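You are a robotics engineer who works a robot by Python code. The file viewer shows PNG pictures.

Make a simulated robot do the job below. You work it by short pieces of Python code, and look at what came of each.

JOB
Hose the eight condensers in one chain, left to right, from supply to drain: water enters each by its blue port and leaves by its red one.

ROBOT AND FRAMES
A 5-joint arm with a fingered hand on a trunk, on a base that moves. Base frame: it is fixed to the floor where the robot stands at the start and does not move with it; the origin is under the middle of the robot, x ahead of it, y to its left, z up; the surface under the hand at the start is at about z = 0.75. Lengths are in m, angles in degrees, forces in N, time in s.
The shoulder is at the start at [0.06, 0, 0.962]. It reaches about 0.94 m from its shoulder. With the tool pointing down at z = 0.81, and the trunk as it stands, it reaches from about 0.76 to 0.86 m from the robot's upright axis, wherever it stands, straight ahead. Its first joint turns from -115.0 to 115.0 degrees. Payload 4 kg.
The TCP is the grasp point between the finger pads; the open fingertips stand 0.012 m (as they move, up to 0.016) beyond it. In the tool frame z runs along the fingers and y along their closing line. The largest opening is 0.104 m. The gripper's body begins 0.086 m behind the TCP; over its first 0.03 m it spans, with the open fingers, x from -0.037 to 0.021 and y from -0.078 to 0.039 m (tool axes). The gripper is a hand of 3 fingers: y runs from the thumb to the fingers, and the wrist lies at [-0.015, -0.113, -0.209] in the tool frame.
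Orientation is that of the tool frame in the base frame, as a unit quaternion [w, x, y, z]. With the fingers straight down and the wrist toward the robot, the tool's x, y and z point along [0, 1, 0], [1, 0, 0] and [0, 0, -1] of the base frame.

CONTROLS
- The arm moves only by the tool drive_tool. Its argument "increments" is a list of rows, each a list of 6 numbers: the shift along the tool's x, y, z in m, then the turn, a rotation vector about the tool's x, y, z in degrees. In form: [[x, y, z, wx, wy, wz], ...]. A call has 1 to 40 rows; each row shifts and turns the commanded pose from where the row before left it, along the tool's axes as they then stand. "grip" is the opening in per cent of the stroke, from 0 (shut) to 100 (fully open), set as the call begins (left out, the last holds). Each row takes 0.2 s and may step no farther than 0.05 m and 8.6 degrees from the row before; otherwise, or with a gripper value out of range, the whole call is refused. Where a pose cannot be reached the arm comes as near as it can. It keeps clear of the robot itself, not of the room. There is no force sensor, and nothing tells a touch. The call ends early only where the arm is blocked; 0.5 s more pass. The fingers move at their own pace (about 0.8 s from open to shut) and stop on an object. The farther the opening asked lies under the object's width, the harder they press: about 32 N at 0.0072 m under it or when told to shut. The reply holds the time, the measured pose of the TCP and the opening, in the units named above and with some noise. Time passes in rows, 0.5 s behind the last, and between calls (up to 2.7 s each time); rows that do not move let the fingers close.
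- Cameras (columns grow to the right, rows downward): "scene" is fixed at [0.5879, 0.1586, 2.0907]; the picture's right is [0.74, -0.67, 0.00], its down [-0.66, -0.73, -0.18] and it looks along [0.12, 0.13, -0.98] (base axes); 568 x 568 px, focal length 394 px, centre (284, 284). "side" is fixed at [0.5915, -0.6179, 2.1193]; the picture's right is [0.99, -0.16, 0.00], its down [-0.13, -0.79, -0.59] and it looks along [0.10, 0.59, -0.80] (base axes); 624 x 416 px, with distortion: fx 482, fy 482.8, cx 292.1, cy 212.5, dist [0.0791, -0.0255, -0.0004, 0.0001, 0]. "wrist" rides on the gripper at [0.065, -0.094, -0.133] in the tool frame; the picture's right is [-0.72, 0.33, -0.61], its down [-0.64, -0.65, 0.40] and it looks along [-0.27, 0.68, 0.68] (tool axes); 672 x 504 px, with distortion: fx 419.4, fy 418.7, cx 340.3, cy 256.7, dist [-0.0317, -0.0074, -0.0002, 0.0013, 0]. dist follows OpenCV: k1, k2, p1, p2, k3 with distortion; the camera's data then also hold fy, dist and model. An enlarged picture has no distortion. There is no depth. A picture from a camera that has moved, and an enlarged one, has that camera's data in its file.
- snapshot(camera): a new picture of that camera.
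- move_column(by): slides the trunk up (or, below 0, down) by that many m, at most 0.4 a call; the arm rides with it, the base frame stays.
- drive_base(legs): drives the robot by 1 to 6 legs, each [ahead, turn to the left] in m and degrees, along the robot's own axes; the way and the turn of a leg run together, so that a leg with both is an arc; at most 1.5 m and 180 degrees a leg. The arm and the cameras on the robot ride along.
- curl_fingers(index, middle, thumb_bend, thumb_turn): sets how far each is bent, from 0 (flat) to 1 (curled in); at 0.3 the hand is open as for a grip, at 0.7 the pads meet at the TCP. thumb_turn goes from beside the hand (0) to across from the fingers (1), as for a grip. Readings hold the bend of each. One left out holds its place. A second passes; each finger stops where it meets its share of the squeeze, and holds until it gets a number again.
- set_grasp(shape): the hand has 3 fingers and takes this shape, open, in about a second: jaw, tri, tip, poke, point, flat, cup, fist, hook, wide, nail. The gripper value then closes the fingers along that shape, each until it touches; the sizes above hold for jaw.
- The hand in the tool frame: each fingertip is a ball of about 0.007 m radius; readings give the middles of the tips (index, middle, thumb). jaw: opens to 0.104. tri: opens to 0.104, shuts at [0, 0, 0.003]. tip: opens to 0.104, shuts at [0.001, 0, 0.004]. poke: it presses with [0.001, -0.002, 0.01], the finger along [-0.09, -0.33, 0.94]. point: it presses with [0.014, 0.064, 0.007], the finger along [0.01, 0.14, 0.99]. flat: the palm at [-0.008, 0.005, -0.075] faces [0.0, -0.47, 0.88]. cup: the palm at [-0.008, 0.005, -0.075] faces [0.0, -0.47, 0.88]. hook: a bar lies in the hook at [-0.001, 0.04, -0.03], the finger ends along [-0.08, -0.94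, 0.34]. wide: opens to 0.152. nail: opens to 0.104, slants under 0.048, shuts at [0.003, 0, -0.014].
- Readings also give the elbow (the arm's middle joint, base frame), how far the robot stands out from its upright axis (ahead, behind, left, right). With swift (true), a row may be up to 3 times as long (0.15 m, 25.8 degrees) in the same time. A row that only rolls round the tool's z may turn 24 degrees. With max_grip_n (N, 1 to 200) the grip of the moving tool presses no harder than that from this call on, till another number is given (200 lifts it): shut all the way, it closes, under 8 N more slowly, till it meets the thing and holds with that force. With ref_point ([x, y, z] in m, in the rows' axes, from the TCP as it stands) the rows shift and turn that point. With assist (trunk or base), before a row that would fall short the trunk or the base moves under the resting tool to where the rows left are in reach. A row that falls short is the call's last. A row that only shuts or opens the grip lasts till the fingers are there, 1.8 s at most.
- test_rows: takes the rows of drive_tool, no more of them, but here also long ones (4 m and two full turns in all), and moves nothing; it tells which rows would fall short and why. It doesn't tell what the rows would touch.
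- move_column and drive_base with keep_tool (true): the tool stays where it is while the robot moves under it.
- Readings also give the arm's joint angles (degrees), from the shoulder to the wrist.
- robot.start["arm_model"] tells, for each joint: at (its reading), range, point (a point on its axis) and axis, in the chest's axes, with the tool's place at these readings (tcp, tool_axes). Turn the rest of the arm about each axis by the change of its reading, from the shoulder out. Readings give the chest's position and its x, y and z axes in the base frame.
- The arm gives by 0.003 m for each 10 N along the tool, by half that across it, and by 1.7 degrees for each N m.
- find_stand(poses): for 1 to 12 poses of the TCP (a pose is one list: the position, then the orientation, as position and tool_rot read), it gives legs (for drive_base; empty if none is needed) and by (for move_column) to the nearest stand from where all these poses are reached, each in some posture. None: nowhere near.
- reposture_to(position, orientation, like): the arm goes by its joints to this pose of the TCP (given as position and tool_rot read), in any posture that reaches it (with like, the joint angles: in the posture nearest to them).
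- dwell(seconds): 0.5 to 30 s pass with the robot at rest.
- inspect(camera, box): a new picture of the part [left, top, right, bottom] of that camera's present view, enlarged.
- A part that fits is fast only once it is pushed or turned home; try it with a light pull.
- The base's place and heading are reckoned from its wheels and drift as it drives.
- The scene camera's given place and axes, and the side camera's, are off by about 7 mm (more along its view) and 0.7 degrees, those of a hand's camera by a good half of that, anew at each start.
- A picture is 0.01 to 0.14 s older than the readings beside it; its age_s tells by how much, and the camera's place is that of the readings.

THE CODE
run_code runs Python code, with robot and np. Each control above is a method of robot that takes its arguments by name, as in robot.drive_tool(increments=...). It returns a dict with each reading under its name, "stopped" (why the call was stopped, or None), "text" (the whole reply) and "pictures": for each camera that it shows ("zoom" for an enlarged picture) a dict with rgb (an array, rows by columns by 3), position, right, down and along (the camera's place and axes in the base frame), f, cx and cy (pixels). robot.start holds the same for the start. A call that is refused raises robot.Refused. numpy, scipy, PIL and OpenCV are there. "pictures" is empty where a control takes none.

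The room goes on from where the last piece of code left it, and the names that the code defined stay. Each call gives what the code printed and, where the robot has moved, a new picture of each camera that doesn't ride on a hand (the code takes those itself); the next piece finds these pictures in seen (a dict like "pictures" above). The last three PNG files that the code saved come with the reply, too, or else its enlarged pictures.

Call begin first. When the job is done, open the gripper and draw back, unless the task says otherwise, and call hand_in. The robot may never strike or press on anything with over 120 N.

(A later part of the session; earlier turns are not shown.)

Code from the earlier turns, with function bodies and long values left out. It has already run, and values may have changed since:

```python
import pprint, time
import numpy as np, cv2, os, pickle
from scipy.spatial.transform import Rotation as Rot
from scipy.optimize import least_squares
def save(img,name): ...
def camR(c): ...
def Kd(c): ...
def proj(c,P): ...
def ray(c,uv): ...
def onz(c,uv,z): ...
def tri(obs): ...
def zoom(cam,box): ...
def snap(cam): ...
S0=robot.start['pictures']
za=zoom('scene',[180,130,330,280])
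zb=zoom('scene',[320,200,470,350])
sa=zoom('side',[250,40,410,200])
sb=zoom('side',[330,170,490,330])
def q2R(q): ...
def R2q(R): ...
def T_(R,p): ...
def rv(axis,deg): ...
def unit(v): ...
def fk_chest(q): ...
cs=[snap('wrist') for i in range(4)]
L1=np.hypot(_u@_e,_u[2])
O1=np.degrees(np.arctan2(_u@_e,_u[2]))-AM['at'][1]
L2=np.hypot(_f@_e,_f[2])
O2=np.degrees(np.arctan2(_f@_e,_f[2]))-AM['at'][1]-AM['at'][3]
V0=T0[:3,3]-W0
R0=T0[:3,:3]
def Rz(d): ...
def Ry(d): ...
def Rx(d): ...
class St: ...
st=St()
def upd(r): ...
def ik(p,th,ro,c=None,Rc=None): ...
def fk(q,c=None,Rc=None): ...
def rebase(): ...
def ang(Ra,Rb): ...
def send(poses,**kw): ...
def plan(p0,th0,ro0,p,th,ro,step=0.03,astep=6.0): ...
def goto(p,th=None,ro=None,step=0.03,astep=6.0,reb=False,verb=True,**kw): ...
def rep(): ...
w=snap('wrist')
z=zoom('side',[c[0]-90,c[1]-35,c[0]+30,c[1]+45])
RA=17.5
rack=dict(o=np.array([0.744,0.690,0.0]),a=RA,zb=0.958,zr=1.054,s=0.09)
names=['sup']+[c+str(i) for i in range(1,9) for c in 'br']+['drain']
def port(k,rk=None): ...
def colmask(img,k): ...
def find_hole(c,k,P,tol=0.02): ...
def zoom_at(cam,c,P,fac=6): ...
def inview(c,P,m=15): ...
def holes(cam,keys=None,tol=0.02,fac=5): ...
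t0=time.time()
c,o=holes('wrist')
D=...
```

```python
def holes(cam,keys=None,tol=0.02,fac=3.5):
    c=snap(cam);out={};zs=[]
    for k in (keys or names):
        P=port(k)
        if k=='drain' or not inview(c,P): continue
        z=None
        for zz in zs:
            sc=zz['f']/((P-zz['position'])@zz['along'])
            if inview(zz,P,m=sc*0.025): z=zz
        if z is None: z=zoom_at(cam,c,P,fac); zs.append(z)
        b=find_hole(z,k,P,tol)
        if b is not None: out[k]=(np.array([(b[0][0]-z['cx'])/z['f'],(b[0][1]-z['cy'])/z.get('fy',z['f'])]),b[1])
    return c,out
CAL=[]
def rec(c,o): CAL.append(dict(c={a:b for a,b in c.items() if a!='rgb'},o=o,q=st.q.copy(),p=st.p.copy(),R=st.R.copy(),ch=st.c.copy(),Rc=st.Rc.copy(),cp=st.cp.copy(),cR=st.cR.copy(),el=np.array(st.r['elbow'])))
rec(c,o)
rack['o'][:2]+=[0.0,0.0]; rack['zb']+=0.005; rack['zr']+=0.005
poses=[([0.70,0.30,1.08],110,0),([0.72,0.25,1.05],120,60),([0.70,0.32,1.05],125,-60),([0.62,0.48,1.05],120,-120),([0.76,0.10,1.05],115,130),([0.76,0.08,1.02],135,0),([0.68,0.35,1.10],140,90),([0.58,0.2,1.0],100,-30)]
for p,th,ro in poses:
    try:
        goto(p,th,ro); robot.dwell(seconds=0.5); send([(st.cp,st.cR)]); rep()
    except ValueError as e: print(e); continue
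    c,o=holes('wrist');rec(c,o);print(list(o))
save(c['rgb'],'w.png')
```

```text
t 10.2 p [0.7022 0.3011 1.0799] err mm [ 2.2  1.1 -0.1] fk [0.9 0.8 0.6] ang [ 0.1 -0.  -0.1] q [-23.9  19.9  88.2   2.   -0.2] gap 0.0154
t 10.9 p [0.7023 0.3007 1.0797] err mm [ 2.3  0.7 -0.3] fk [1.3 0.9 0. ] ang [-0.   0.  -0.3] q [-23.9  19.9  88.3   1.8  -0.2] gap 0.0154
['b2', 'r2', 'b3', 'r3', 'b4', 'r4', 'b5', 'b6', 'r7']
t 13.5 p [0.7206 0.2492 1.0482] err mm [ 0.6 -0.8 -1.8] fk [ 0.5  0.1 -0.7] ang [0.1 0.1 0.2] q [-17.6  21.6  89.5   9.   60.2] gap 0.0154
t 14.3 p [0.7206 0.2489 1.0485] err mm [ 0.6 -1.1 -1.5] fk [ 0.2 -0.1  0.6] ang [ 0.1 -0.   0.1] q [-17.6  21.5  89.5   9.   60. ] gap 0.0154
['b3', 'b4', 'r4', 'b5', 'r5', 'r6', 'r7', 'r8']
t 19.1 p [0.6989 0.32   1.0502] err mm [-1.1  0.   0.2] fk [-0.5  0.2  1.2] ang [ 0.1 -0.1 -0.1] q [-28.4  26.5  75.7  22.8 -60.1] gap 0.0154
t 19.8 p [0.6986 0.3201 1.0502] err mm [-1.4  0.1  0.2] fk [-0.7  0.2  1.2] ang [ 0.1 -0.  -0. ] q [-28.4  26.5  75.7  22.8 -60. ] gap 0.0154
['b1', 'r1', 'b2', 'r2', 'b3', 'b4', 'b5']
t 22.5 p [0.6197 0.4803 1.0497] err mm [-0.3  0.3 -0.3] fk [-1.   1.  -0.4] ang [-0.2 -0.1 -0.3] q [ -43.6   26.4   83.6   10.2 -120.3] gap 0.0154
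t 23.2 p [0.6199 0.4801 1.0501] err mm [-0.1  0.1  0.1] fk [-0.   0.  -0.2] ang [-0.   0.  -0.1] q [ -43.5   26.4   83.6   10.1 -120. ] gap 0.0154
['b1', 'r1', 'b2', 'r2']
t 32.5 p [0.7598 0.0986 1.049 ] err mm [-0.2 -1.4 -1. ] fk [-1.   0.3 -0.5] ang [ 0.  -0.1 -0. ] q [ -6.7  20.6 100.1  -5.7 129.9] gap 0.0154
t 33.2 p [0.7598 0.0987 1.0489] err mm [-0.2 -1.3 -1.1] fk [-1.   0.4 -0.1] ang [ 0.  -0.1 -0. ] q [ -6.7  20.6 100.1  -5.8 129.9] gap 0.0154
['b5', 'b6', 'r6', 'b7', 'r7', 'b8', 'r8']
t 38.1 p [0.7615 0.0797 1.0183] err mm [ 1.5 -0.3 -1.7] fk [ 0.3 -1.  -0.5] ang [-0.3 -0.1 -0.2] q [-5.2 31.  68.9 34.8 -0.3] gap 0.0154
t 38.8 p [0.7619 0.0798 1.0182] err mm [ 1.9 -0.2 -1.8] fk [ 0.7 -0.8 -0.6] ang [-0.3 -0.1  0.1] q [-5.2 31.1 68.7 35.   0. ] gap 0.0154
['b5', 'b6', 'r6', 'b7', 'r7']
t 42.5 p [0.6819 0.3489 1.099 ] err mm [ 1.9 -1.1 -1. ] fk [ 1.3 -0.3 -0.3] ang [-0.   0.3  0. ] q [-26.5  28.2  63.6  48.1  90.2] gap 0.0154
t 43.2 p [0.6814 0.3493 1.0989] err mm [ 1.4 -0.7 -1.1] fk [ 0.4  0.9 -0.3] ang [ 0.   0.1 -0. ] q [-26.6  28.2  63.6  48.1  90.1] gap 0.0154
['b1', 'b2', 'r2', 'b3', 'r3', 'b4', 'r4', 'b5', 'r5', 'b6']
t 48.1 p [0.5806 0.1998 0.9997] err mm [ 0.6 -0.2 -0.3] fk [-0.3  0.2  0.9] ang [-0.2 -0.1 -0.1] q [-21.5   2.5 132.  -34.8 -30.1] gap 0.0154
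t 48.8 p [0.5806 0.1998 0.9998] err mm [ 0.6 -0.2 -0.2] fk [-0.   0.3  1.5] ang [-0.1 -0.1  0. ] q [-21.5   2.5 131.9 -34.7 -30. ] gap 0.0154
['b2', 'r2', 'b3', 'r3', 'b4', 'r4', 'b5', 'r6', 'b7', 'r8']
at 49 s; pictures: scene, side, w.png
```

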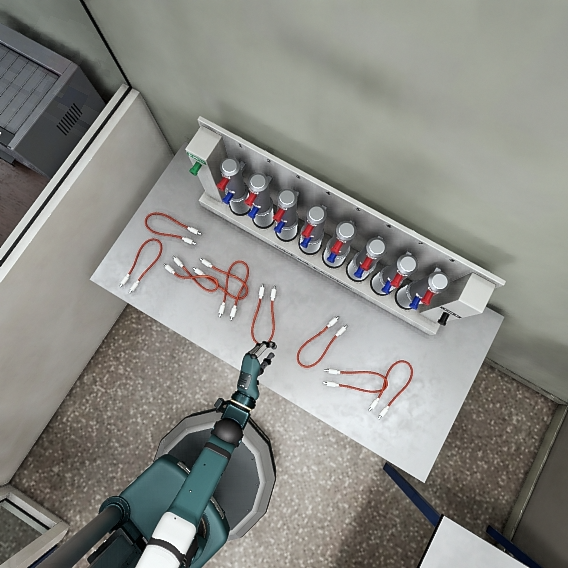

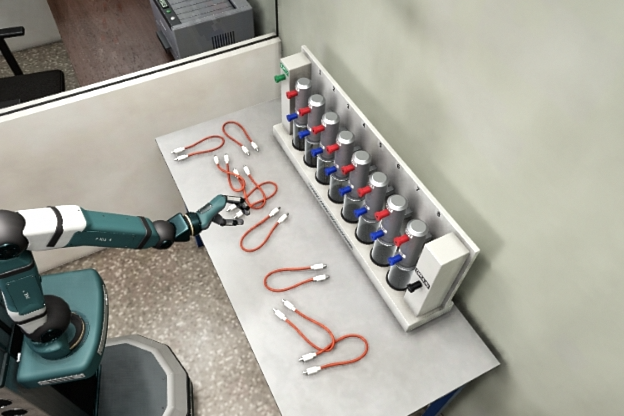

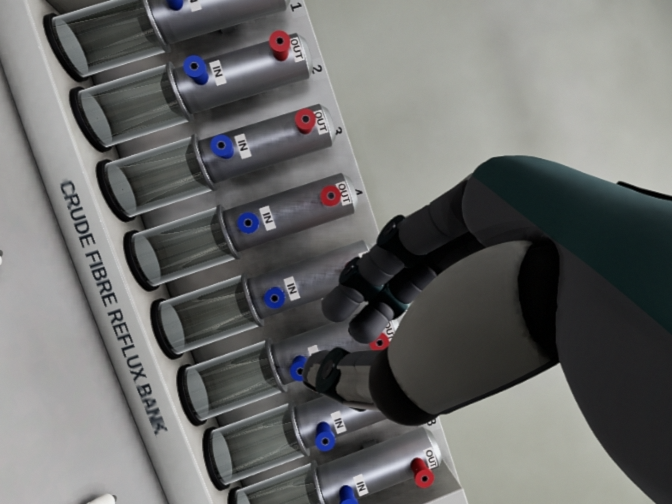

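```python
# nominal mount from data
Ms=[(d['R'].T@(d['c']['position']-d['p']), d['R'].T@camR(d['c'])) for d in CAL]
mp=np.mean([m[0] for m in Ms],0); mR=Rot.from_matrix([m[1] for m in Ms]).mean().as_matrix()
print(mp,np.std([m[0] for m in Ms],0))
def rvec(v): return Rot.from_rotvec(v).as_matrix()
def prior(d):
    pf,Rf=fk(d['q'],d['ch'],d['Rc'])
    return (pf+d['p']+d['cp'])/3, Rot.from_matrix([Rf,d['R'],d['cR']]).mean().as_matrix()
def unpack(x):
    rk=dict(o=np.array([x[0],x[1],0]),a=x[2],zb=x[3],zr=x[4],s=x[5]); return rk,mp+x[6:9],mR@rvec(x[9:12])
def resid(x,detail=False):
    rk,cp_,cR_=unpack(x);res=[];im=[]
    for i,d in enumerate(CAL):
        p,R=prior(d); e=x[12+6*i:18+6*i]; p=p+e[:3]; R=R@rvec(e[3:])
        res+=list(e[:3]/0.0005)+list(e[3:]/np.radians(0.07))
        for k,(n,D) in d['o'].items():
            X=(R@cR_).T@(port(k,rk)-(p+R@cp_)); r_=(n-X[:2]/X[2]); res+=list(r_/0.0004); im.append((i,k,r_*X[2]*1e3))
    res+=list(x[6:9]/0.004)+list(x[9:12]/np.radians(.5))
    return im if detail else np.array(res)
x0=np.r_[rack['o'][:2],rack['a'],rack['zb'],rack['zr'],.09,np.zeros(6+6*len(CAL))]
s=least_squares(resid,x0,loss='soft_l1',x_scale='jac')
rk,WP,WR=unpack(s.x);print(rk,s.x[6:9]*1e3,np.degrees(s.x[9:12]),s.cost)
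cov=np.linalg.inv(s.jac.T@s.jac);print(np.sqrt(np.diag(cov))[:12])
im=resid(s.x,True);print('rms mm',np.sqrt(np.mean([m[2]**2 for m in im])), 'max',max(np.abs(m[2]).max() for m in im))
for i,d in enumerate(CAL):
    p,R=prior(d);e=s.x[12+6*i:18+6*i];p=p+e[:3];R=R@rvec(e[3:])
    print(i,'cmd',((d['cp']-p)*1e3).round(1),'read',((d['p']-p)*1e3).round(1),'fk',((fk(d['q'],d['ch'],d['Rc'])[0]-p)*1e3).round(1),ang(R,d['cR']).round(2),ang(R,d['R']).round(2))
rack=rk
FX={cam:holes(cam,tol=0.025,fac=6) for cam in ('scene','side')}
for cam in FX: print(cam,list(FX[cam][1]))
```

```text
[ 0.0652 -0.0951 -0.133 ] [0.0008 0.0008 0.0008]
{'o': array([0.7555, 0.716 , 0.    ]), 'a': np.float64(16.704746162521655), 'zb': np.float64(0.9506233503355934), 'zr': np.float64(1.0505865874767575), 's': np.float64(0.09197011325608656)} [ 3.7553 -1.3309  1.926 ] [-0.2458  0.0088 -0.2613] 7.7312172652228535
[0.0009 0.001  0.0406 0.0006 0.0006 0.0001 0.0003 0.0005 0.0008 0.0007 0.0008 0.0006]
rms mm 0.021208538894643046 max 0.05386472376215588
0 cmd [ 0.  -0.2 -0.9] read [ 0.8  1.1 -1.1] fk [-0.1 -0.3 -0. ] [0.01 0.11 0.22] [ 0.04  0.   -0.01]
1 cmd [-1.3 -0.6  0.1] read [ 1.   0.1 -0.2] fk [-0.   0.3  0.1] [0.01 0.09 0.17] [-0.04  0.09 -0.14]
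2 cmd [-0.5 -0.   0.3] read [ 0.1 -1.1 -1.2] fk [-0.3 -0.1  0.9] [-0.05  0.01 -0.01] [0.04 0.   0.09]
3 cmd [ 0.5  0.3 -0.7] read [-0.9  0.4 -0.5] fk [-0.2  0.6  0.5] [-0.04 -0.01 -0.02] [ 0.1  -0.01 -0.05]
4 cmd [0.1 0.1 0.3] read [-0.   0.2  0.4] fk [0.1 0.1 0.2] [ 0.04 -0.05  0.06] [-0.   -0.01 -0.06]
5 cmd [0.6 0.3 0.7] read [ 0.4 -1.  -0.4] fk [-0.4  0.7  0.6] [-0.04  0.08  0.07] [-0.   -0.02  0.03]
6 cmd [-0.7  0.4  1.1] read [ 1.2  0.2 -0.7] fk [ 0.1 -0.4  0.5] [ 0.14  0.   -0.07] [-0.13 -0.05  0.08]
7 cmd [-0.9 -0.4  0.5] read [ 0.5 -1.1 -0.6] fk [-0.5  0.6  0.3] [-0.04 -0.14 -0.04] [-0.01 -0.02 -0.05]
8 cmd [-0.1 -0.1 -0.7] read [ 0.5 -0.3 -0.9] fk [-0.2  0.2  0.8] [ 0.18  0.05 -0.06] [ 0.04 -0.06 -0.04]
scene ['sup', 'b1', 'r1', 'b2', 'r2', 'b3', 'r3', 'b4', 'r4', 'b5', 'r5', 'b6', 'r6', 'b7', 'r7', 'b8', 'r8']
side ['sup', 'b1', 'r1', 'b2', 'r2', 'b3', 'r3', 'b4', 'r4', 'b5', 'r5', 'b6', 'r6', 'b7', 'r7', 'b8', 'r8']
at 49 s; pictures: 170_zoom.png, 171_zoom.png, 172_zoom.png
```

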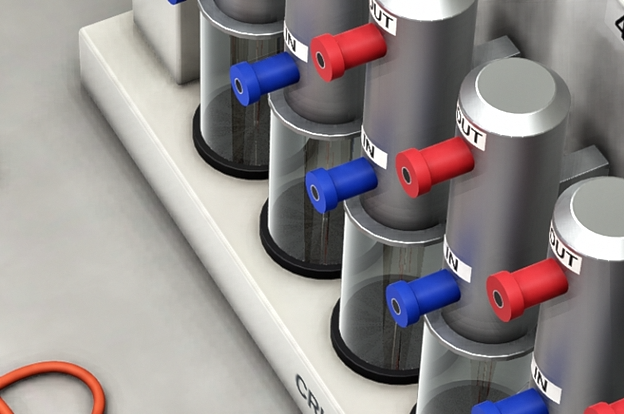

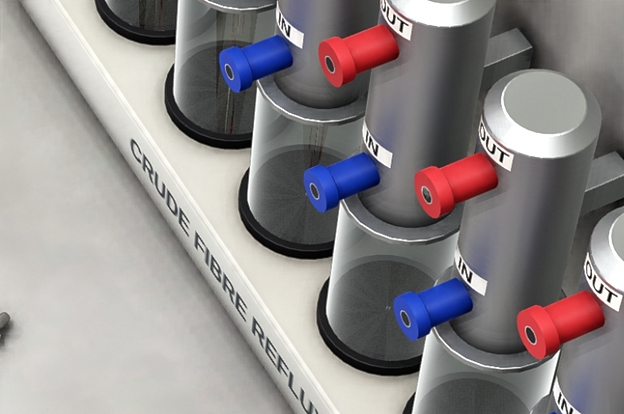

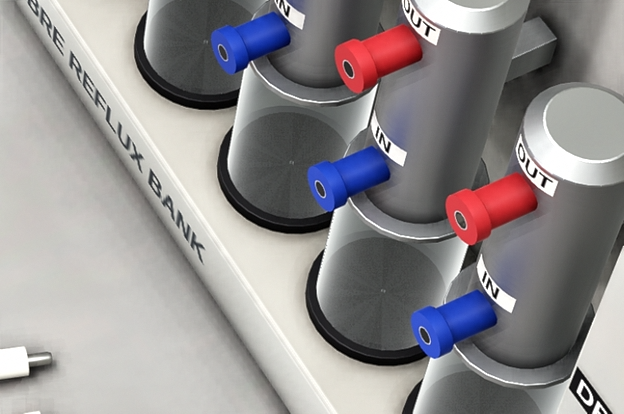

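```python
RACK0=dict(rack); RACK0['o']=rack['o'].copy()
FC={}
for cam in FX:
    c,o=FX[cam]; Rn=Rot.from_matrix(camR(c)).as_matrix()
    def f(x):
        R=Rn@rvec(x[3:]);p=c['position']+x[:3];res=[]
        for k,(n,D) in o.items():
            X=R.T@(port(k)-p);res+=list((n-X[:2]/X[2])/0.0001)
        return np.r_[res,x[:3]/0.01,x[3:]/np.radians(.7)]
    s2=least_squares(f,np.zeros(6),loss='soft_l1',x_scale='jac')
    print(cam,s2.x[:3]*1e3,np.degrees(s2.x[3:]),np.sqrt(np.mean(s2.fun[:-6]**2)),np.sqrt(np.diag(np.linalg.inv(s2.jac.T@s2.jac)))[:3]*1e3)
    FC[cam]=(c['position']+s2.x[:3],Rn@rvec(s2.x[3:]))
# world = start frame.  st.T maps the robot's reckoned frame to the world
st.T=np.eye(4)
def toW(p): return st.T[:3,:3]@np.array(p)+st.T[:3,3]
def toO(p): return st.T[:3,:3].T@(np.array(p)-st.T[:3,3])
def est():
    pf,Rf=fk(st.q)
    return (pf+st.p+st.cp)/3, Rot.from_matrix([Rf,st.R,st.cR]).mean().as_matrix()
def est_meas():
    pf,Rf=fk(st.q)
    return (pf+st.p)/2, Rot.from_matrix([Rf,st.R]).mean().as_matrix()
def fix(cam,c):
    c=dict(c)
    if cam=='wrist':
        p,R=est()
        if np.linalg.norm(est_meas()[0]-st.cp)>0.0025: p,R=est_meas()
        R=st.T[:3,:3]@R;p=toW(p); c['tool']=(p,R); p,R=p+R@WP,R@WR
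    else: p,R=FC[cam]
    c['position']=p;c['right'],c['down'],c['along']=R[:,0],R[:,1],R[:,2];c['name']=cam
    return c
def zoom(cam,box): return fix(cam,robot.inspect(camera=cam,box=[int(b) for b in box])['pictures']['zoom'])
def snap(cam): return fix(cam,robot.snapshot(camera=cam)['pictures'][cam])
FULL={cam:snap(cam) for cam in ('scene','side')}
def look(cam,P,fac=6,name=None):
    c=FULL[cam] if cam in FULL else fix('wrist',S0['wrist'])
    z=zoom_at(cam,c,np.array(P,float),fac)
    if name: save(z['rgb'],name)
    return z
for a,b in [((72,440),(99,249)),((103,474),(105,277))]:
    print(tri([(fix('scene',zb),a),(fix('side',sb),b)]))
print(tri([(FULL['scene'],(503,317)),(FULL['side'],(499,364))]))
NV=Rz(rack['a'])@[1,0,0]; TV=Rz(rack['a'])@[0,1,0]; KV=np.array([0,0,1.])
def rc(p): d=np.array(p)-RACK0['o']; return np.array([d@NV,d@TV,p[2]])
def rw(n,t,z): return RACK0['o']+NV*n+TV*t+KV*z
print('table',[rc(onz(FULL['scene'],p,0.75)) for p in [(90,278),(424,483),(503,317),(181,150)]])
print('robot',rc([0,0,0]))
print('drain',rc(tri([(fix('scene',zb),(459,467)),(fix('side',sb),(311,306))])[0]),rc(port('drain')))
print('cond top',rc(tri([(fix('scene',zb),(333,243)),(fix('side',sb),(281,80))])[0]))
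print('supply box',[rc(tri([(fix('scene',za),a),(fix('side',sa),b)])[0]) for a,b in [((22,74),(183,48)),((98,116),(205,73)),((158,27),(262,58))]])
print('panel top',rc(tri([(FULL['scene'],(199,118)),(FULL['side'],(302,46))])[0]))
print('base corner',rc(tri([(fix('scene',za),(72,265)),(fix('side',sa),(165,220))])[0]))
print('other table',[rc(onz(FULL['scene'],p,0.75)) for p in [(443,516),(420,566),(530,566)]])
print('partition foot',[rc(onz(FULL['scene'],p,0.0)) for p in [(130,302),(10,483)]])
```

```text
scene [ 7.6144 -1.2019  0.9483] [ 0.3867 -0.0739  0.5469] 0.5307408172234432 [0.7362 0.613  0.2596]
side [-3.1726  0.529  -2.9461] [-0.2176  0.0408  0.4753] 0.448717414322792 [1.0681 0.5065 1.0203]
(array([0.8264, 0.1367, 0.7537]), [np.float64(8.093603366025834e-05), np.float64(8.09360336604e-05)])
(array([0.825 , 0.0961, 0.7552]), [np.float64(9.587102664744e-05), np.float64(9.587102664750712e-05)])
(array([ 1.2371, -0.2476,  0.7444]), [np.float64(0.0005191342392961898), np.float64(0.0005191342392955684)])
table [array([-0.4191,  0.2369,  0.75  ]), array([-0.4253, -1.0624,  0.75  ]), array([ 0.1817, -1.0588,  0.75  ]), array([0.1472, 0.2285, 0.75  ])]
robot [-0.9295 -0.4686  0.    ]
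drain [ 0.0003 -0.8271  0.9509] [ 0.     -0.8277  0.9506]
cond top [ 0.0584 -0.6435  1.0865]
supply box [array([0.0347, 0.0303, 1.1005]), array([ 0.032 , -0.039 ,  1.1093]), array([ 0.1156, -0.0354,  1.1015])]
panel top [0.1252 0.0437 1.114 ]
base corner [0.0036 0.0445 0.7984]
other table [array([-0.4809, -1.1562,  0.75  ]), array([-0.6422, -1.1574,  0.75  ]), array([-0.4725, -1.4461,  0.75  ])]
partition foot [array([-0.4767,  0.3803,  0.    ]), array([-1.5222,  0.3797,  0.    ])]
at 49 s; pictures: none, as the robot has not moved
```

```python
def ortho(cs,n0,n1,t0,t1,z=0.756,res=0.0008,name=None,grid=0.05):
    """top view: up = +n, left = +t"""
    ns=np.arange(n1,n0,-res); ts=np.arange(t1,t0,-res)
    T,N=np.meshgrid(ts,ns); P=RACK0['o']+N[...,None]*NV+T[...,None]*TV+z*KV
    out=np.zeros(N.shape+(3,),np.uint8)
    for c in cs:
        X=(P-c['position'])@camR(c); x=X[...,0]/X[...,2]; y=X[...,1]/X[...,2]
        K,d=Kd(c); r2=x*x+y*y; k=1+d[0]*r2+d[1]*r2*r2
        u=(K[0,0]*(x*k+2*d[2]*x*y+d[3]*(r2+2*x*x))+K[0,2]).astype(np.float32); v=(K[1,1]*(y*k+d[2]*(r2+2*y*y)+2*d[3]*x*y)+K[1,2]).astype(np.float32)
        H,W=c['rgb'].shape[:2]; m=(u>=0)&(u<W-1)&(v>=0)&(v<H-1)&(X[...,2]>0)&(r2<2)
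        im=cv2.remap(c['rgb'],u,v,cv2.INTER_CUBIC); out[m]=im[m]
    if grid:
        for t in np.arange(np.ceil(t0/grid),np.floor(t1/grid)+1)*grid:
            x=int((t1-t)/res); cv2.line(out,(x,0),(x,8),(0,0,255),1); cv2.putText(out,'%.2f'%t,(x-16,20),0,0.35,(0,0,200),1)
            for n in np.arange(np.ceil(n0/grid),np.floor(n1/grid)+1)*grid: cv2.circle(out,(x,int((n1-n)/res)),1,(0,0,255),-1)
        for n in np.arange(np.ceil(n0/grid),np.floor(n1/grid)+1)*grid:
            y=int((n1-n)/res); cv2.putText(out,'%.2f'%n,(2,y+4),0,0.35,(0,0,200),1)
    if name: save(out,name)
    return out
def tiles(cam,n0,n1,t0,t1,fac=4.5,d=0.24):
    cs=[snap(cam)]
    nn=max(1,int(np.ceil((n1-n0)/d)));nt=max(1,int(np.ceil((t1-t0)/d)))
    for i in range(nn):
        for j in range(nt): cs.append(look(cam,rw(n0+(i+.5)*(n1-n0)/nn,t0+(j+.5)*(t1-t0)/nt,0.756),fac))
    return cs
goto([0.35,-0.35,1.15],143,0)
cs=tiles('scene',-0.45,0.0,-1.0,0.25)
ortho(cs,-0.45,0.05,-0.45,0.25,res=0.0007,name='m1.png'); ortho(cs,-0.45,0.05,-1.08,-0.38,res=0.0007,name='m2.png');
look('scene',rw(-0.27,-0.14,0.756),6,'z1.png');
```

```text
Traceback (most recent call last):
  File "code12", line 27, in <module>
    goto([0.35,-0.35,1.15],143,0)
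    ~~~~^^^^^^^^^^^^^^^^^^^^^^^^^
  File "code6", line 37, in goto
    ok=send(plan(st.cp,st.cth,st.cro,p,th,ro,step,astep),**kw)
            ~~~~^^^^^^^^^^^^^^^^^^^^^^^^^^^^^^^^^^^^^^^^
  File "code6", line 29, in plan
    if not ok: raise ValueError(f'unreachable {pi} {q}')
               ^^^^^^^^^^^^^^^^^^^^^^^^^^^^^^^^^^^^^^^^^
ValueError: unreachable [0.5143 0.0429 1.0429] [ -5.2075 -19.8252   0.     136.707    0.      -4.5961 -21.4286]
at 49 s; pictures: none, as the robot has not moved
```

```python
def planj(q0,q1,step=0.035,astep=6.5):
    n=1
    while True:
        out=[fk(q0+(q1-q0)*i/n) for i in range(n+1)]
        if all(np.linalg.norm(a[0]-b[0])<=step and np.linalg.norm(ang(a[1],b[1]))<=astep for a,b in zip(out,out[1:])): return out[1:]
        n=int(n*1.2)+1
def gotoj(p,th,ro,step=0.035,astep=6.5,verb=True,**kw):
    q0=ik(st.cp,st.cth,st.cro)[1]; R,q1,ok=ik(p,th,ro)
    if not ok: raise ValueError(f'unreachable {q1}')
    ok=send(planj(q0,q1,step,astep),**kw)
    if ok: st.cth,st.cro=th,ro
    if verb: rep()
    return ok
gotoj([0.50,-0.35,1.10],143,0)
cs=tiles('scene',-0.45,0.0,-1.0,0.25)
ortho(cs,-0.45,0.05,-0.45,0.25,res=0.0007,name='m1.png'); ortho(cs,-0.45,0.05,-1.08,-0.38,res=0.0007,name='m2.png');
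look('scene',rw(-0.27,-0.14,0.756),6,'z1.png');
```

```text
t 53.6 p [ 0.4992 -0.3501  1.1013] err mm [-0.8 -0.1  1.3] fk [-1.7  0.2  2. ] ang [-0.1  0.1  0.1] q [40.1  9.1 83.9 49.7 -0.1] gap 0.0154
at 54 s; pictures: scene, side, m1.png, m2.png, z1.png
```

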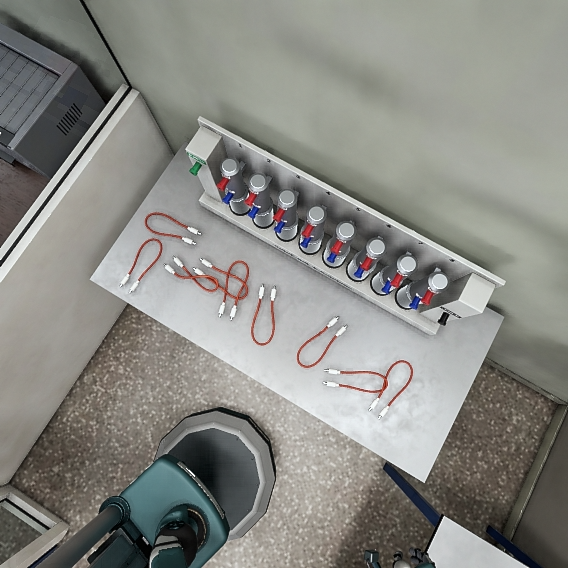

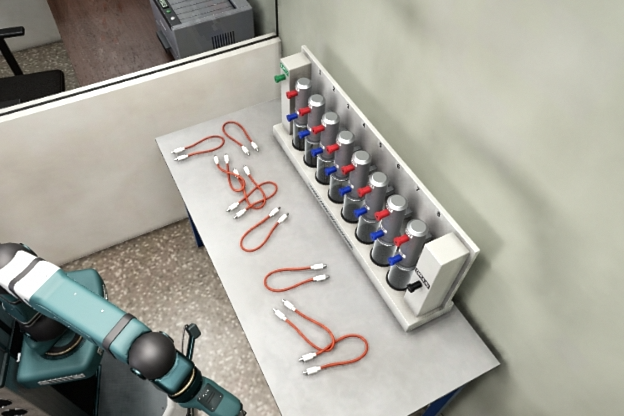

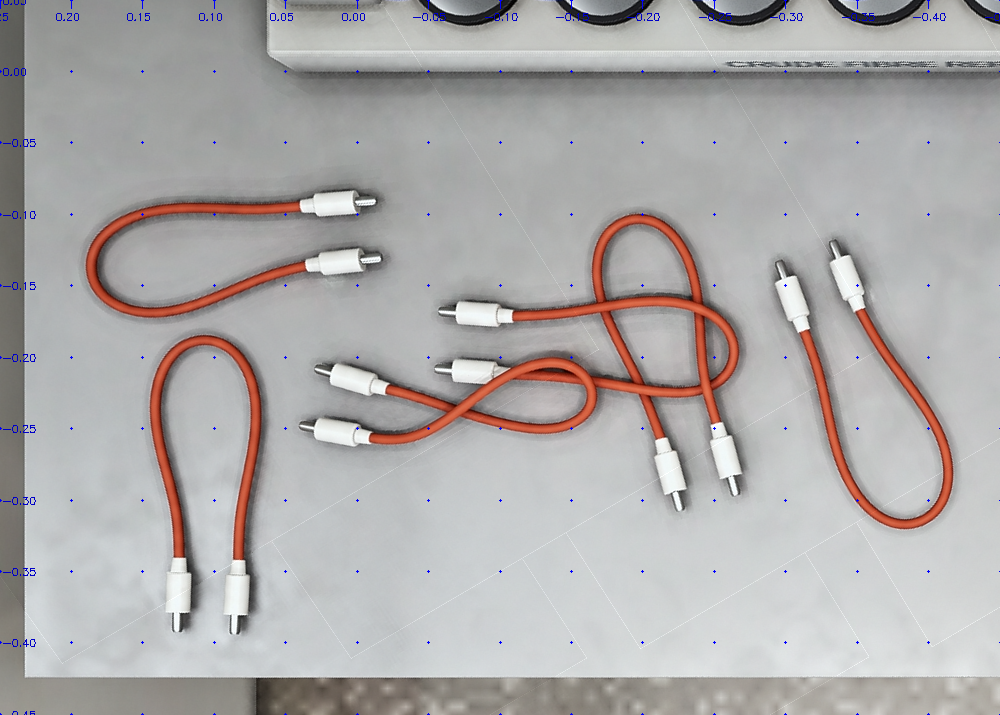

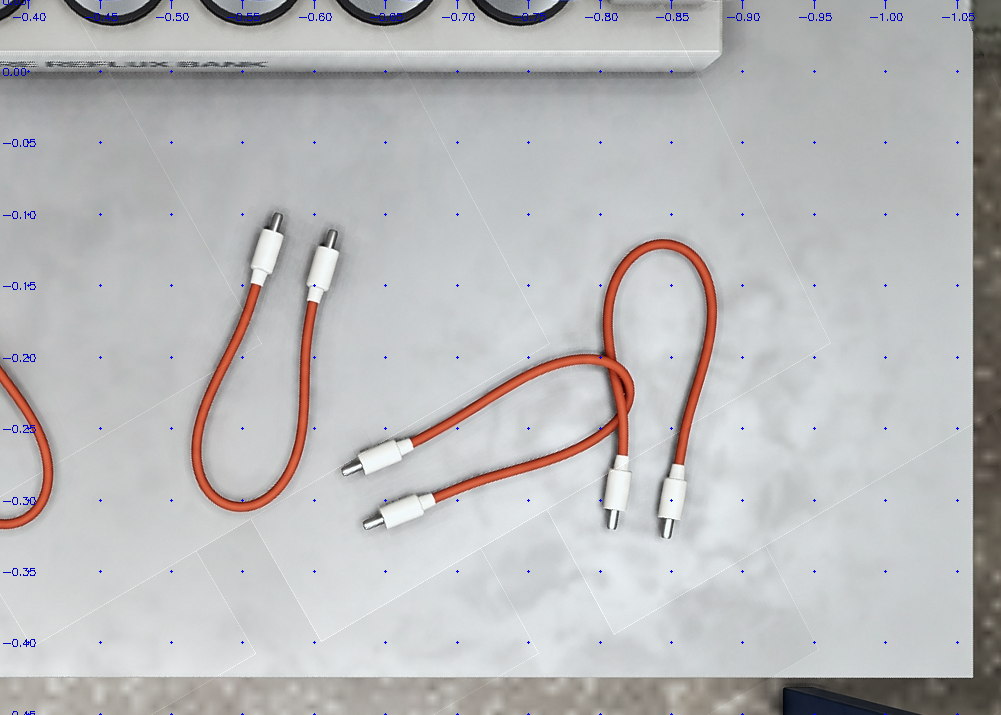

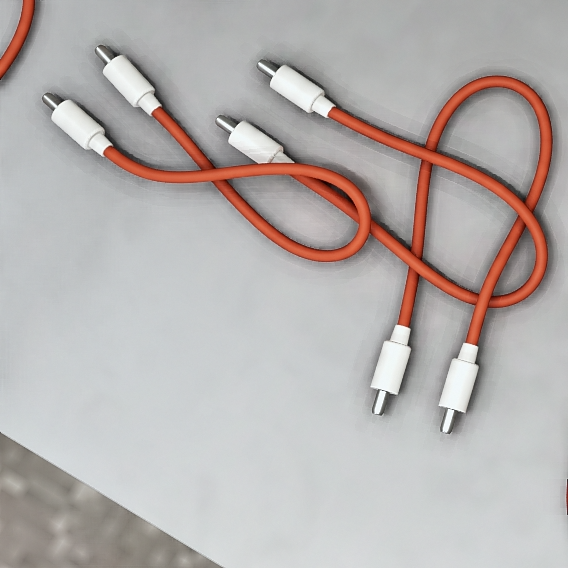

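```python
print('leg foot',rc(onz(FULL['scene'],(385,465),0)),'left leg',rc(onz(FULL['side'],(199,247),0)))
for zz in (0.15,0.25,0.35): print(zz,[np.linalg.norm(onz(FULL['scene'],p,zz)[:2]) for p in [(218,408),(250,418),(276,470),(157,445)]])
p=rw(-0.62,-0.83,0.66); print(p, ik(p,125,-60)[1:])
gotoj(rw(-0.62,-0.86,0.95),135,-30)
gotoj(p,125,-60)
w=snap('wrist');save(w['rgb'],'w.png')
```

```text
leg foot [-0.5111 -1.1788  0.    ] left leg [-0.3883  0.1813  0.    ]
0.15 [np.float64(0.2916487733832959), np.float64(0.29510816082731667), np.float64(0.2866169887458146), np.float64(0.296897924510894)]
0.25 [np.float64(0.3044551856920345), np.float64(0.3116269938317295), np.float64(0.29152031066664286), np.float64(0.27940672661629967)]
0.35 [np.float64(0.31803179419772776), np.float64(0.3281470668466309), np.float64(0.2986195723713667), np.float64(0.2659165743164376)]
[ 0.4003 -0.2571  0.66  ] (array([ 33.9769,  44.9689,   0.    , 143.4862,   0.    , -63.4551, -60.    ]), True)
t 55.5 p [ 0.4092 -0.2858  0.9511] err mm [0.3 0.1 1.1] fk [0.6 0.  2.4] ang [-0.2  0.1  0.2] q [ 38.7  -7.6 130.1  12.2 -29.8] gap 0.0154
t 58.2 p [ 0.4002 -0.2576  0.6604] err mm [-0.1 -0.5  0.4] fk [0.7 0.4 0.5] ang [-0.2 -0.1  0.1] q [ 33.9  45.  143.5 -63.7 -59.9] gap 0.0154
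at 58 s; pictures: scene, side, w.png
```

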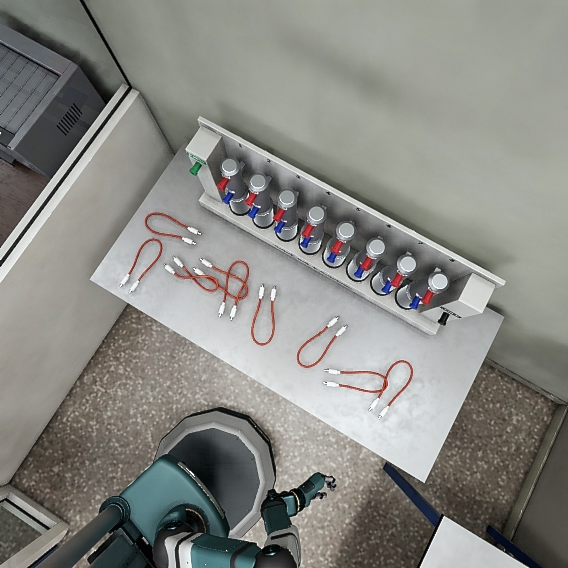

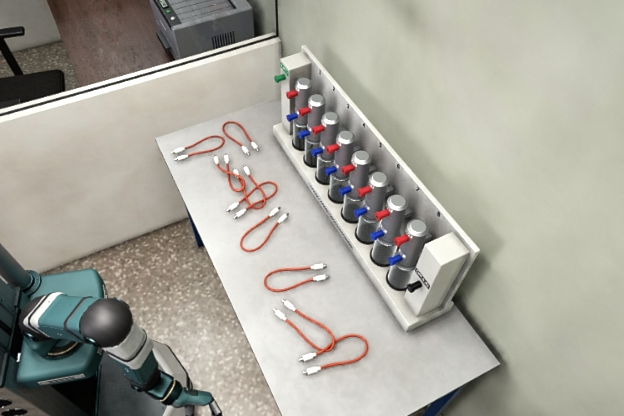

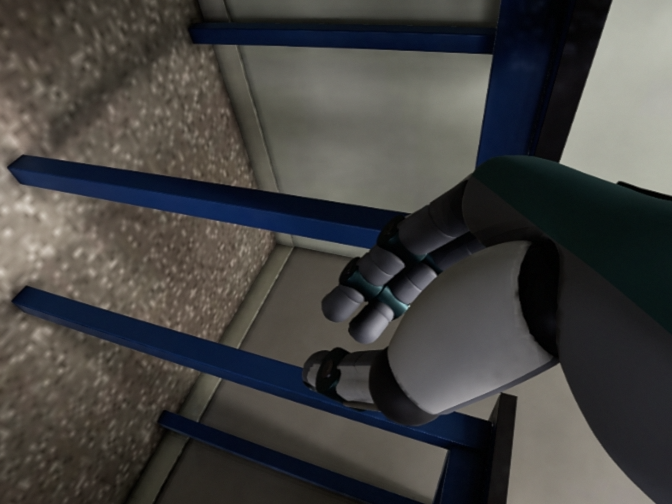

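```python
gotoj(rw(-0.62,-0.86,0.95),135,-30)
gotoj([0.42,-0.25,0.92],150,0)
def chestT(): return T_(st.Rc,st.c)
def carry(fn,**kw):
    Tc=np.linalg.inv(chestT())@T_(st.cR,st.cp)
    r=upd(fn(**kw))
    if r['stopped']: print('STOPPED',r['stopped'])
    T=chestT()@Tc; st.cp,st.cR=T[:3,3],Rot.from_matrix(T[:3,:3]).as_matrix()
    return r
r=carry(robot.move_column,by=0.25);rep();print(r['text'])
r=carry(robot.drive_base,legs=[[0,75.3],[0.479,0],[0,-38.6]]);rep();print(r['text'])
print(rc(st.c))
```

```text
t 60.9 p [ 0.4093 -0.286   0.951 ] err mm [ 0.4 -0.1  1. ] fk [ 0.  -0.7  1.5] ang [-0.1 -0.1  0.2] q [ 38.8  -7.5 130.1  12.2 -30. ] gap 0.0154
t 62.3 p [ 0.4194 -0.2495  0.9197] err mm [-0.6  0.5 -0.3] fk [-0.7 -0.   1.2] ang [-0.  -0.1  0.1] q [ 36.8  -0.9 123.6  27.2   0.1] gap 0.0154
t 65.9 p [ 0.4194 -0.2498  1.1677] err mm [-0.5  0.4 -1.8] fk [-0.8 -0.1 -1.2] ang [-0.  -0.1  0.1] q [ 36.8  -0.7 123.8  26.8  -0.1] gap 0.0154
clock: 65.9
position: [0.4194, -0.2498, 1.1677]
tool_rot: [-0.054, 0.893, 0.447, -0.028]
finger_gap: 0.0154
shape: jaw
bend: [0.64, 0.64, 0.64, 1.0]
fingertips: [[0.0064, 0.0145, 0.0035], [-0.0115, 0.0144, 0.0035], [-0.0002, -0.016, 0.002]]
joint angles: [36.8, -0.7, 0.0, 123.8, 0.0, 26.8, -0.1]
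elbow: [0.0852, -0.0195, 1.5534]
trunk travel left (down, up): [-0.725, 0.265]
robot x, y, heading: [-0.0006, 0.0023, -0.4]
stands out: [0.471, 0.286, 0.326, 0.326]
chest position: [-0.0007, 0.0004, 1.2123]
chest axes: [[1.0, 0.0, -0.0001], [0.0, 1.0, 0.0], [0.0001, 0.0, 1.0]]
t 73.8 p [0.6002 0.5092 1.1701] err mm [-0.6  0.4 -0.6] fk [-0.3  0.2 -0.6] ang [-0.1 -0.  -0. ] q [ 36.7  -0.7 123.7  26.9   0. ] gap 0.0154
clock: 73.8
position: [0.6002, 0.5092, 1.1701]
tool_rot: [-0.042, 0.703, 0.709, -0.043]
finger_gap: 0.0154
shape: jaw
bend: [0.64, 0.64, 0.64, 1.0]
fingertips: [[0.0064, 0.0145, 0.0035], [-0.0115, 0.0144, 0.0035], [-0.0002, -0.016, 0.002]]
joint angles: [36.7, -0.7, 0.0, 123.7, 0.0, 26.9, 0.0]
elbow: [0.1952, 0.4885, 1.5518]
trunk travel left (down, up): [-0.725, 0.265]
robot x, y, heading: [0.1137, 0.4509, 37.2]
stands out: [0.471, 0.286, 0.326, 0.326]
chest position: [0.1143, 0.454, 1.2134]
chest axes: [[0.7964, 0.6047, 0.0], [-0.6047, 0.7964, -0.0001], [-0.0001, 0.0001, 1.0]]
[-0.6895 -0.0667  1.2134]
at 74 s; pictures: scene, side
```

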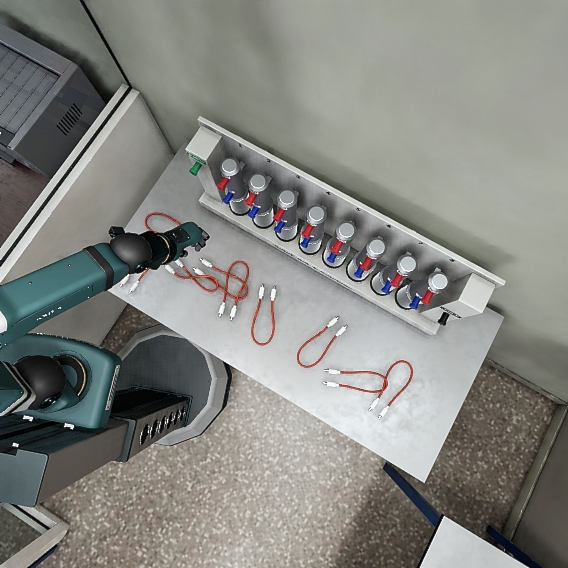

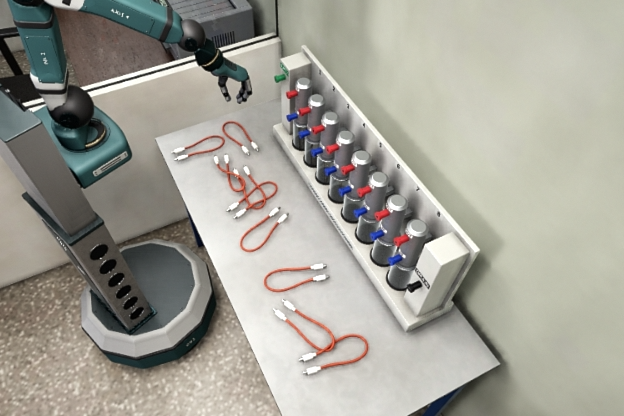

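```python
LOC=[]
def solveT(verb=True):
    x0=np.r_[st.T[:3,3],np.degrees(np.arctan2(st.T[1,0],st.T[0,0]))]
    def f(x):
        R_=Rz(x[3]);res=[]
        for i,(p,R,o) in enumerate(LOC):
            e=x[4+6*i:10+6*i]; pw=R_@(p+e[:3])+x[:3]; Rw=R_@R@rvec(e[3:])
            res+=list(e[:3]/0.0005)+list(e[3:]/np.radians(0.08))
            for k,(n,D) in o.items():
                X=(Rw@WR).T@(port(k)-(pw+Rw@WP)); res+=list((n-X[:2]/X[2])/0.0004)
        c=R_@st.c+x[:3]-(st.Tp[:3,:3]@st.c+st.Tp[:3,3])
        return np.r_[res,c[:2]/0.02,x[2]/0.001,(x[3]-np.degrees(np.arctan2(st.Tp[1,0],st.Tp[0,0])))/1.5]
    s=least_squares(f,np.r_[x0,np.zeros(6*len(LOC))],loss='soft_l1',x_scale='jac')
    old=toW(st.cp); st.T=T_(Rz(s.x[3]),s.x[:3])
    if verb: print('T',s.x[:4],'cost %.1f'%s.cost,'views',len(LOC),'tcp shift mm',((toW(st.cp)-old)*1e3).round(1),'base',rc(toW(st.c)))
st.Tp=np.eye(4)
def localize(keys=None,tol=0.02,fac=3.0):
    c,o=holes('wrist',keys,tol,fac); print('holes',list(o))
    if len(o)>=1:
        p,R=est(); LOC.append((p,R,o)); solveT()
    return c
def settle(n=2,**kw): send([(st.cp,st.cR)]*n,**kw)
def gw(p,th=None,ro=None,**kw): return goto(toO(p),th,ro,**kw)
def gwj(p,th,ro,**kw): return gotoj(toO(p),th,ro,**kw)
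gwj(rw(-0.2,-0.1,1.05),135,0);settle()
c=localize();save(c['rgb'],'w.png')
gwj(rw(-0.16,0.0,0.86),143,0);settle()
w=snap('wrist');save(w['rgb'],'w2.png')
z=look('wrist',rw(-0.115,0.012,0.758),4,'z1.png')
```

```text
t 75.2 p [0.5931 0.5622 1.0475] err mm [ 0.4 -0.6 -2.5] fk [ 0.9 -0.3 -1.2] ang [-0.4 -0.1  0. ] q [ 29.7  11.  142.3 -18.7  -0.1] gap 0.0154
holes ['sup', 'b1', 'r1', 'b2', 'r2', 'b6']
T [ 0.0015  0.0015 -0.0002 -0.3141] cost 0.5 views 1 tcp shift mm [ 4.6 -1.8 -0.2] base [-0.6855 -0.0672  1.2132]
t 77.6 p [0.5977 0.6689 0.8589] err mm [ 0.6 -2.9 -1.3] fk [ 1.1 -1.5 -0.5] ang [-0.1 -0.2 -0.1] q [ 16.6  47.4 125.2 -29.7  -0.4] gap 0.0154
at 78 s; pictures: scene, side, w.png, w2.png, z1.png
```

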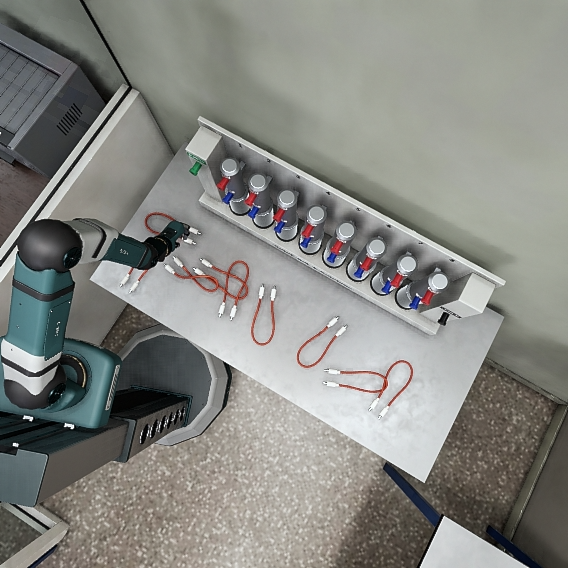

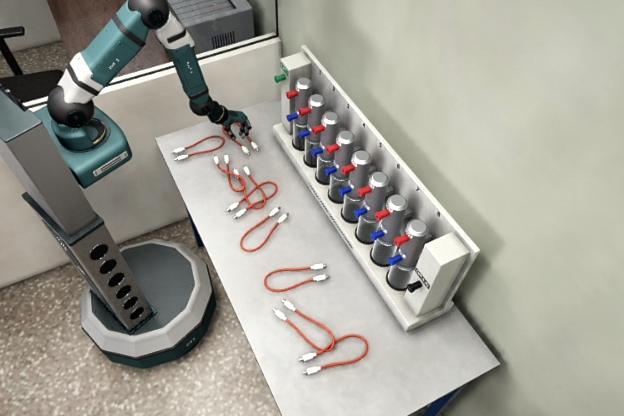

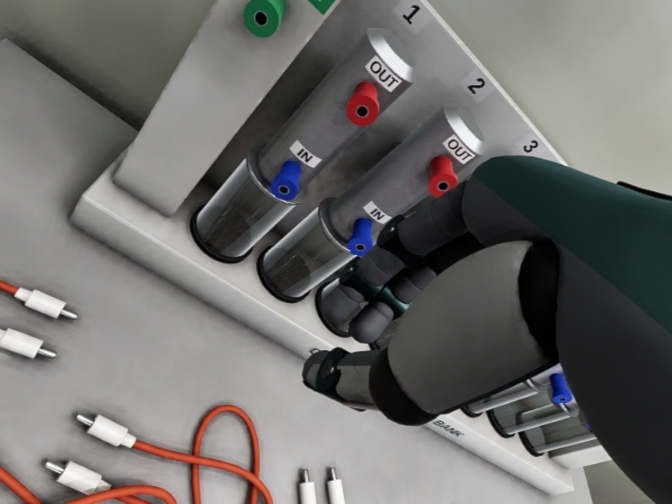

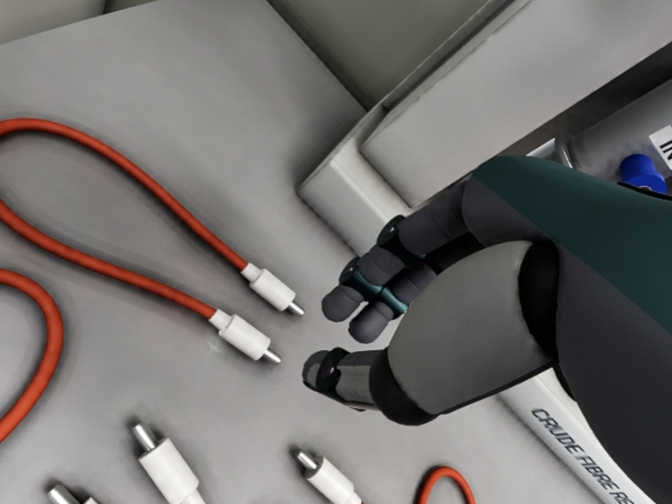

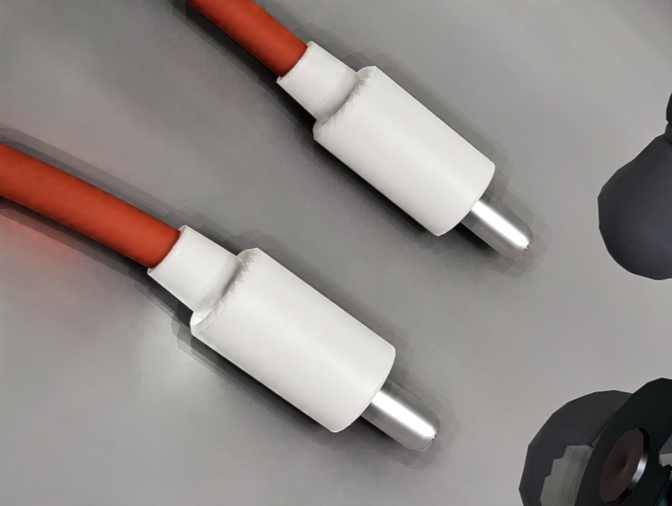

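```python
from scipy.ndimage import map_coordinates, gaussian_filter1d
DIM=dict(rb=0.008,Lb=0.028,rs=0.0035,Ls=0.0145,rt0=0.0058,rt1=0.005,Lt=0.011)
def profile(D):
    return dict(body=[(0,D['rb']),(-D['Lb']+0.001,D['rb']),(-D['Lb'],D['rb']-0.001)],
      boot=[(-D['Lb'],D['rt0']),(-D['Lb']-D['Lt'],D['rt1'])],
      stem=[(0,D['rs']),(D['Ls']-0.003,D['rs']),(D['Ls']-0.001,D['rs']*0.78),(D['Ls'],D['rs']*0.45)])
def frame(d):
    d=unit(d); a=np.cross(d,[0,0,1.]) if abs(d[2])<0.9 else np.cross(d,[1.,0,0]); a=unit(a); return np.array([d,a,np.cross(d,a)]).T
def pj(c,P):
    X=(P-c['position'])@camR(c)
    if 'dist' in c: return proj(c,P)
    return np.c_[c['f']*X[:,0]/X[:,2]+c['cx'],c['f']*X[:,1]/X[:,2]+c['cy']]
PH=np.linspace(0,2*np.pi,48,endpoint=False)
def locpts(D):
    return {k:np.concatenate([np.c_[np.full(48,s),r*np.cos(PH),r*np.sin(PH)] for s,r in v]) for k,v in profile(D).items()}
def samples(c,F,B,D):
    L=locpts(D);out=[];hulls={}
    sc=c['f']/((F-c['position'])@c['along'])
    for k,X in L.items():
        uv=pj(c,F+X@B.T); h=cv2.convexHull(uv.astype(np.float32),returnPoints=False)[:,0]; hulls[k]=(h,uv)
    for k,(h,uv) in hulls.items():
        ce=uv[h].mean(0);acc=0
        for i,j in zip(h,np.roll(h,-1)):
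            e=uv[j]-uv[i];l=np.linalg.norm(e)
            if l<1e-6: continue
            n=np.array([e[1],-e[0]])/l; n*=np.sign(n@(uv[i]-ce))
            stp=sc*0.0008
            while acc<l:
                w=acc/l;p=uv[i]+w*e;acc+=stp
                hid=False
                for k2,(h2,uv2) in hulls.items():
                    if k2!=k and cv2.pointPolygonTest(uv2[h2].astype(np.float32),(float(p[0]),float(p[1])),True)>-sc*0.0007: hid=True
                if not hid: out.append((k,i,j,w,p,n))
            acc-=l
    return out,sc
def edges(c,S,sc,rng,mask=None):
    if 'g' not in c:
        f=c['rgb'].astype(np.float32); c['g']=cv2.GaussianBlur(f.min(-1),(0,0),0.8); c['ga']=cv2.GaussianBlur(f.mean(-1),(0,0),0.8)
    P=np.array([s[4] for s in S]);N=np.array([s[5] for s in S]);R=max(3,rng*sc);ts=np.arange(-R-3,R+3.01,0.5)
    Q=P[:,None]+ts[None,:,None]*N[:,None]
    V=map_coordinates(c['g'],[Q[...,1],Q[...,0]],order=1,mode='nearest')
    G=-gaussian_filter1d(V,1.5,axis=1,order=1)*2
    st_=np.array([s[0]=='stem' for s in S]); G[st_]=np.abs(G[st_])
    Gw=G*np.exp(-0.5*(ts/R)**2)[None]; Gw[:,:6]=0;Gw[:,-6:]=0
    i=Gw.argmax(1).clip(1,len(ts)-2);a=np.arange(len(S))
    g0,g1,g2=G[a,i-1],G[a,i],G[a,i+1]; off=ts[i]+0.5*np.clip(0.5*(g0-g2)/np.minimum(g0-2*g1+g2,-1e-6),-1,1)
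    inner=V[a,(i-7).clip(0)]
    H,W=c['g'].shape
    w=np.clip((g1-1.5)/5,0,1)*((P[:,0]>4)&(P[:,0]<W-5)&(P[:,1]>4)&(P[:,1]<H-5))
    w*=np.where(st_,0.35,inner>c.get('wmin',110))
    if 'occ' in c: w*=~c['occ'][P[:,1].clip(0,H-1).astype(int),P[:,0].clip(0,W-1).astype(int)]
    return P+off[:,None]*N,N,w
def fitplug(cs,F,d,rngs=(0.004,0.003,0.002,0.0012,0.0008,0.0006),D=None,freedim=(),pri=None,verb=True):
    D=dict(D or DIM);F=np.array(F,float);d=unit(d)
    for rng in rngs:
        B=frame(d);data=[]
        for c in cs:
            S,sc=samples(c,F,B,D);E,N,w=edges(c,S,sc,rng);data.append((c,S,sc,E,N,w))
        def f(x):
            D2=dict(D)
            for k,v in zip(freedim,x[5:]): D2[k]=D[k]+v
            L=locpts(D2);F2=F+x[:3];B2=B@rvec([0,x[3],x[4]]);res=[]
            for c,S,sc,E,N,w in data:
                X=np.array([L[k][i]*(1-u)+L[k][j]*u for k,i,j,u,_,_ in S])
                sig=max(0.00012*sc,0.6)
                res.append(((pj(c,F2+X@B2.T)-E)*N).sum(1)/sig*w)
            res.append(x[:3]/0.003);res.append(x[3:5]/0.2)
            if pri: res.append(pri(F2,B2[:,0]))
            return np.concatenate(res)
        s=least_squares(f,np.zeros(5+len(freedim)),loss='cauchy',f_scale=max(1,rng/0.0006),x_scale=np.r_[[1e-3]*3,[.05]*2,[1e-3]*len(freedim)],max_nfev=12)
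        F=F+s.x[:3];d=(B@rvec([0,s.x[3],s.x[4]]))[:,0]
        for k,v in zip(freedim,s.x[5:]): D[k]+=v
    i=0;info=[]
    for c,S,sc,E,N,w in data:
        r=s.fun[i:i+len(S)];i+=len(S);g=(w>0.3)&(np.abs(r)<2*w);info.append('%d/%d'%(g.sum(),len(S)))
    sd=np.sqrt(np.diag(np.linalg.inv(s.jac.T@s.jac)))
    if verb: print('fit inl',info,'sd mm',(sd[:3]*1e3).round(2),'deg',np.degrees(sd[3:5]).round(2))
    return (F,d,D) if freedim else (F,d)
def draw(c,F,d,D=None,img=None,col=(0,255,0)):
    img=c['rgb'].copy() if img is None else img
    S,sc=samples(c,F,frame(d),D or DIM)
    for s in S: cv2.circle(img,(int(round(s[4][0]*16)),int(round(s[4][1]*16))),14,col,-1,cv2.LINE_AA,4)
    return img
def crop(c,img,P,half=0.04,size=400):
    uv=pj(c,np.array([P]))[0];sc=c['f']/((P-c['position'])@c['along']);k=size/(2*half*sc)
    return cv2.warpAffine(img,np.array([[k,0,size/2-k*uv[0]],[0,k,size/2-k*uv[1]]]),(size,size),flags=cv2.INTER_CUBIC)
def showfit(cs,F,d,name='fit.png',D=None,half=0.04):
    save(np.hstack([crop(c,draw(c,F,d,D),F-0.01*d,half) for c in cs]),name)
def hd(deg,el=0): return (NV*np.cos(np.radians(deg))+TV*np.sin(np.radians(deg)))*np.cos(np.radians(el))+KV*np.sin(np.radians(el))
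def head(d): return np.degrees(np.arctan2(d@TV,d@NV)).round(1),np.degrees(np.arcsin(d[2])).round(1)
zw=z
gwj(rw(-0.30,-0.2,1.0),143,0)
P=rw(-0.115,0.012,0.758);zs=look('scene',P);zd=look('side',P)
for n0,t0,h in [(-0.132,-0.003,-84),(-0.092,0.001,-88)]:
    F,d,D=fitplug([zs,zd],rw(n0,t0,0.757),hd(h),freedim=('rb','Lb','Ls','rs','Lt'));print(rc(F),head(d),{k:round(v*1e3,2) for k,v in D.items()})
    F2,d2=fitplug([zw],F,d,D=D);print(rc(F2),head(d2))
    F,d,D=fitplug([zs,zd,zw],F,d,freedim=('rb','Lb','Ls','rs','Lt','rt0','rt1'));print(rc(F),head(d),{k:round(v*1e3,2) for k,v in D.items()})
showfit([zs,zd,zw],F,d,D=D)
```

```text
Traceback (most recent call last):
  File "code17", line 93, in <module>
    gwj(rw(-0.30,-0.2,1.0),143,0)
    ~~~^^^^^^^^^^^^^^^^^^^^^^^^^^
  File "code16", line 25, in gwj
    def gwj(p,th,ro,**kw): return gotoj(toO(p),th,ro,**kw)
                                  ~~~~~^^^^^^^^^^^^^^^^^^^
  File "code13", line 10, in gotoj
    if not ok: raise ValueError(f'unreachable {q1}')
               ^^^^^^^^^^^^^^^^^^^^^^^^^^^^^^^^^^^^^
ValueError: unreachable [ 47.5993  12.278    0.     150.4771   0.     -19.7551   0.    ]
at 78 s; pictures: none, as the robot has not moved
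```

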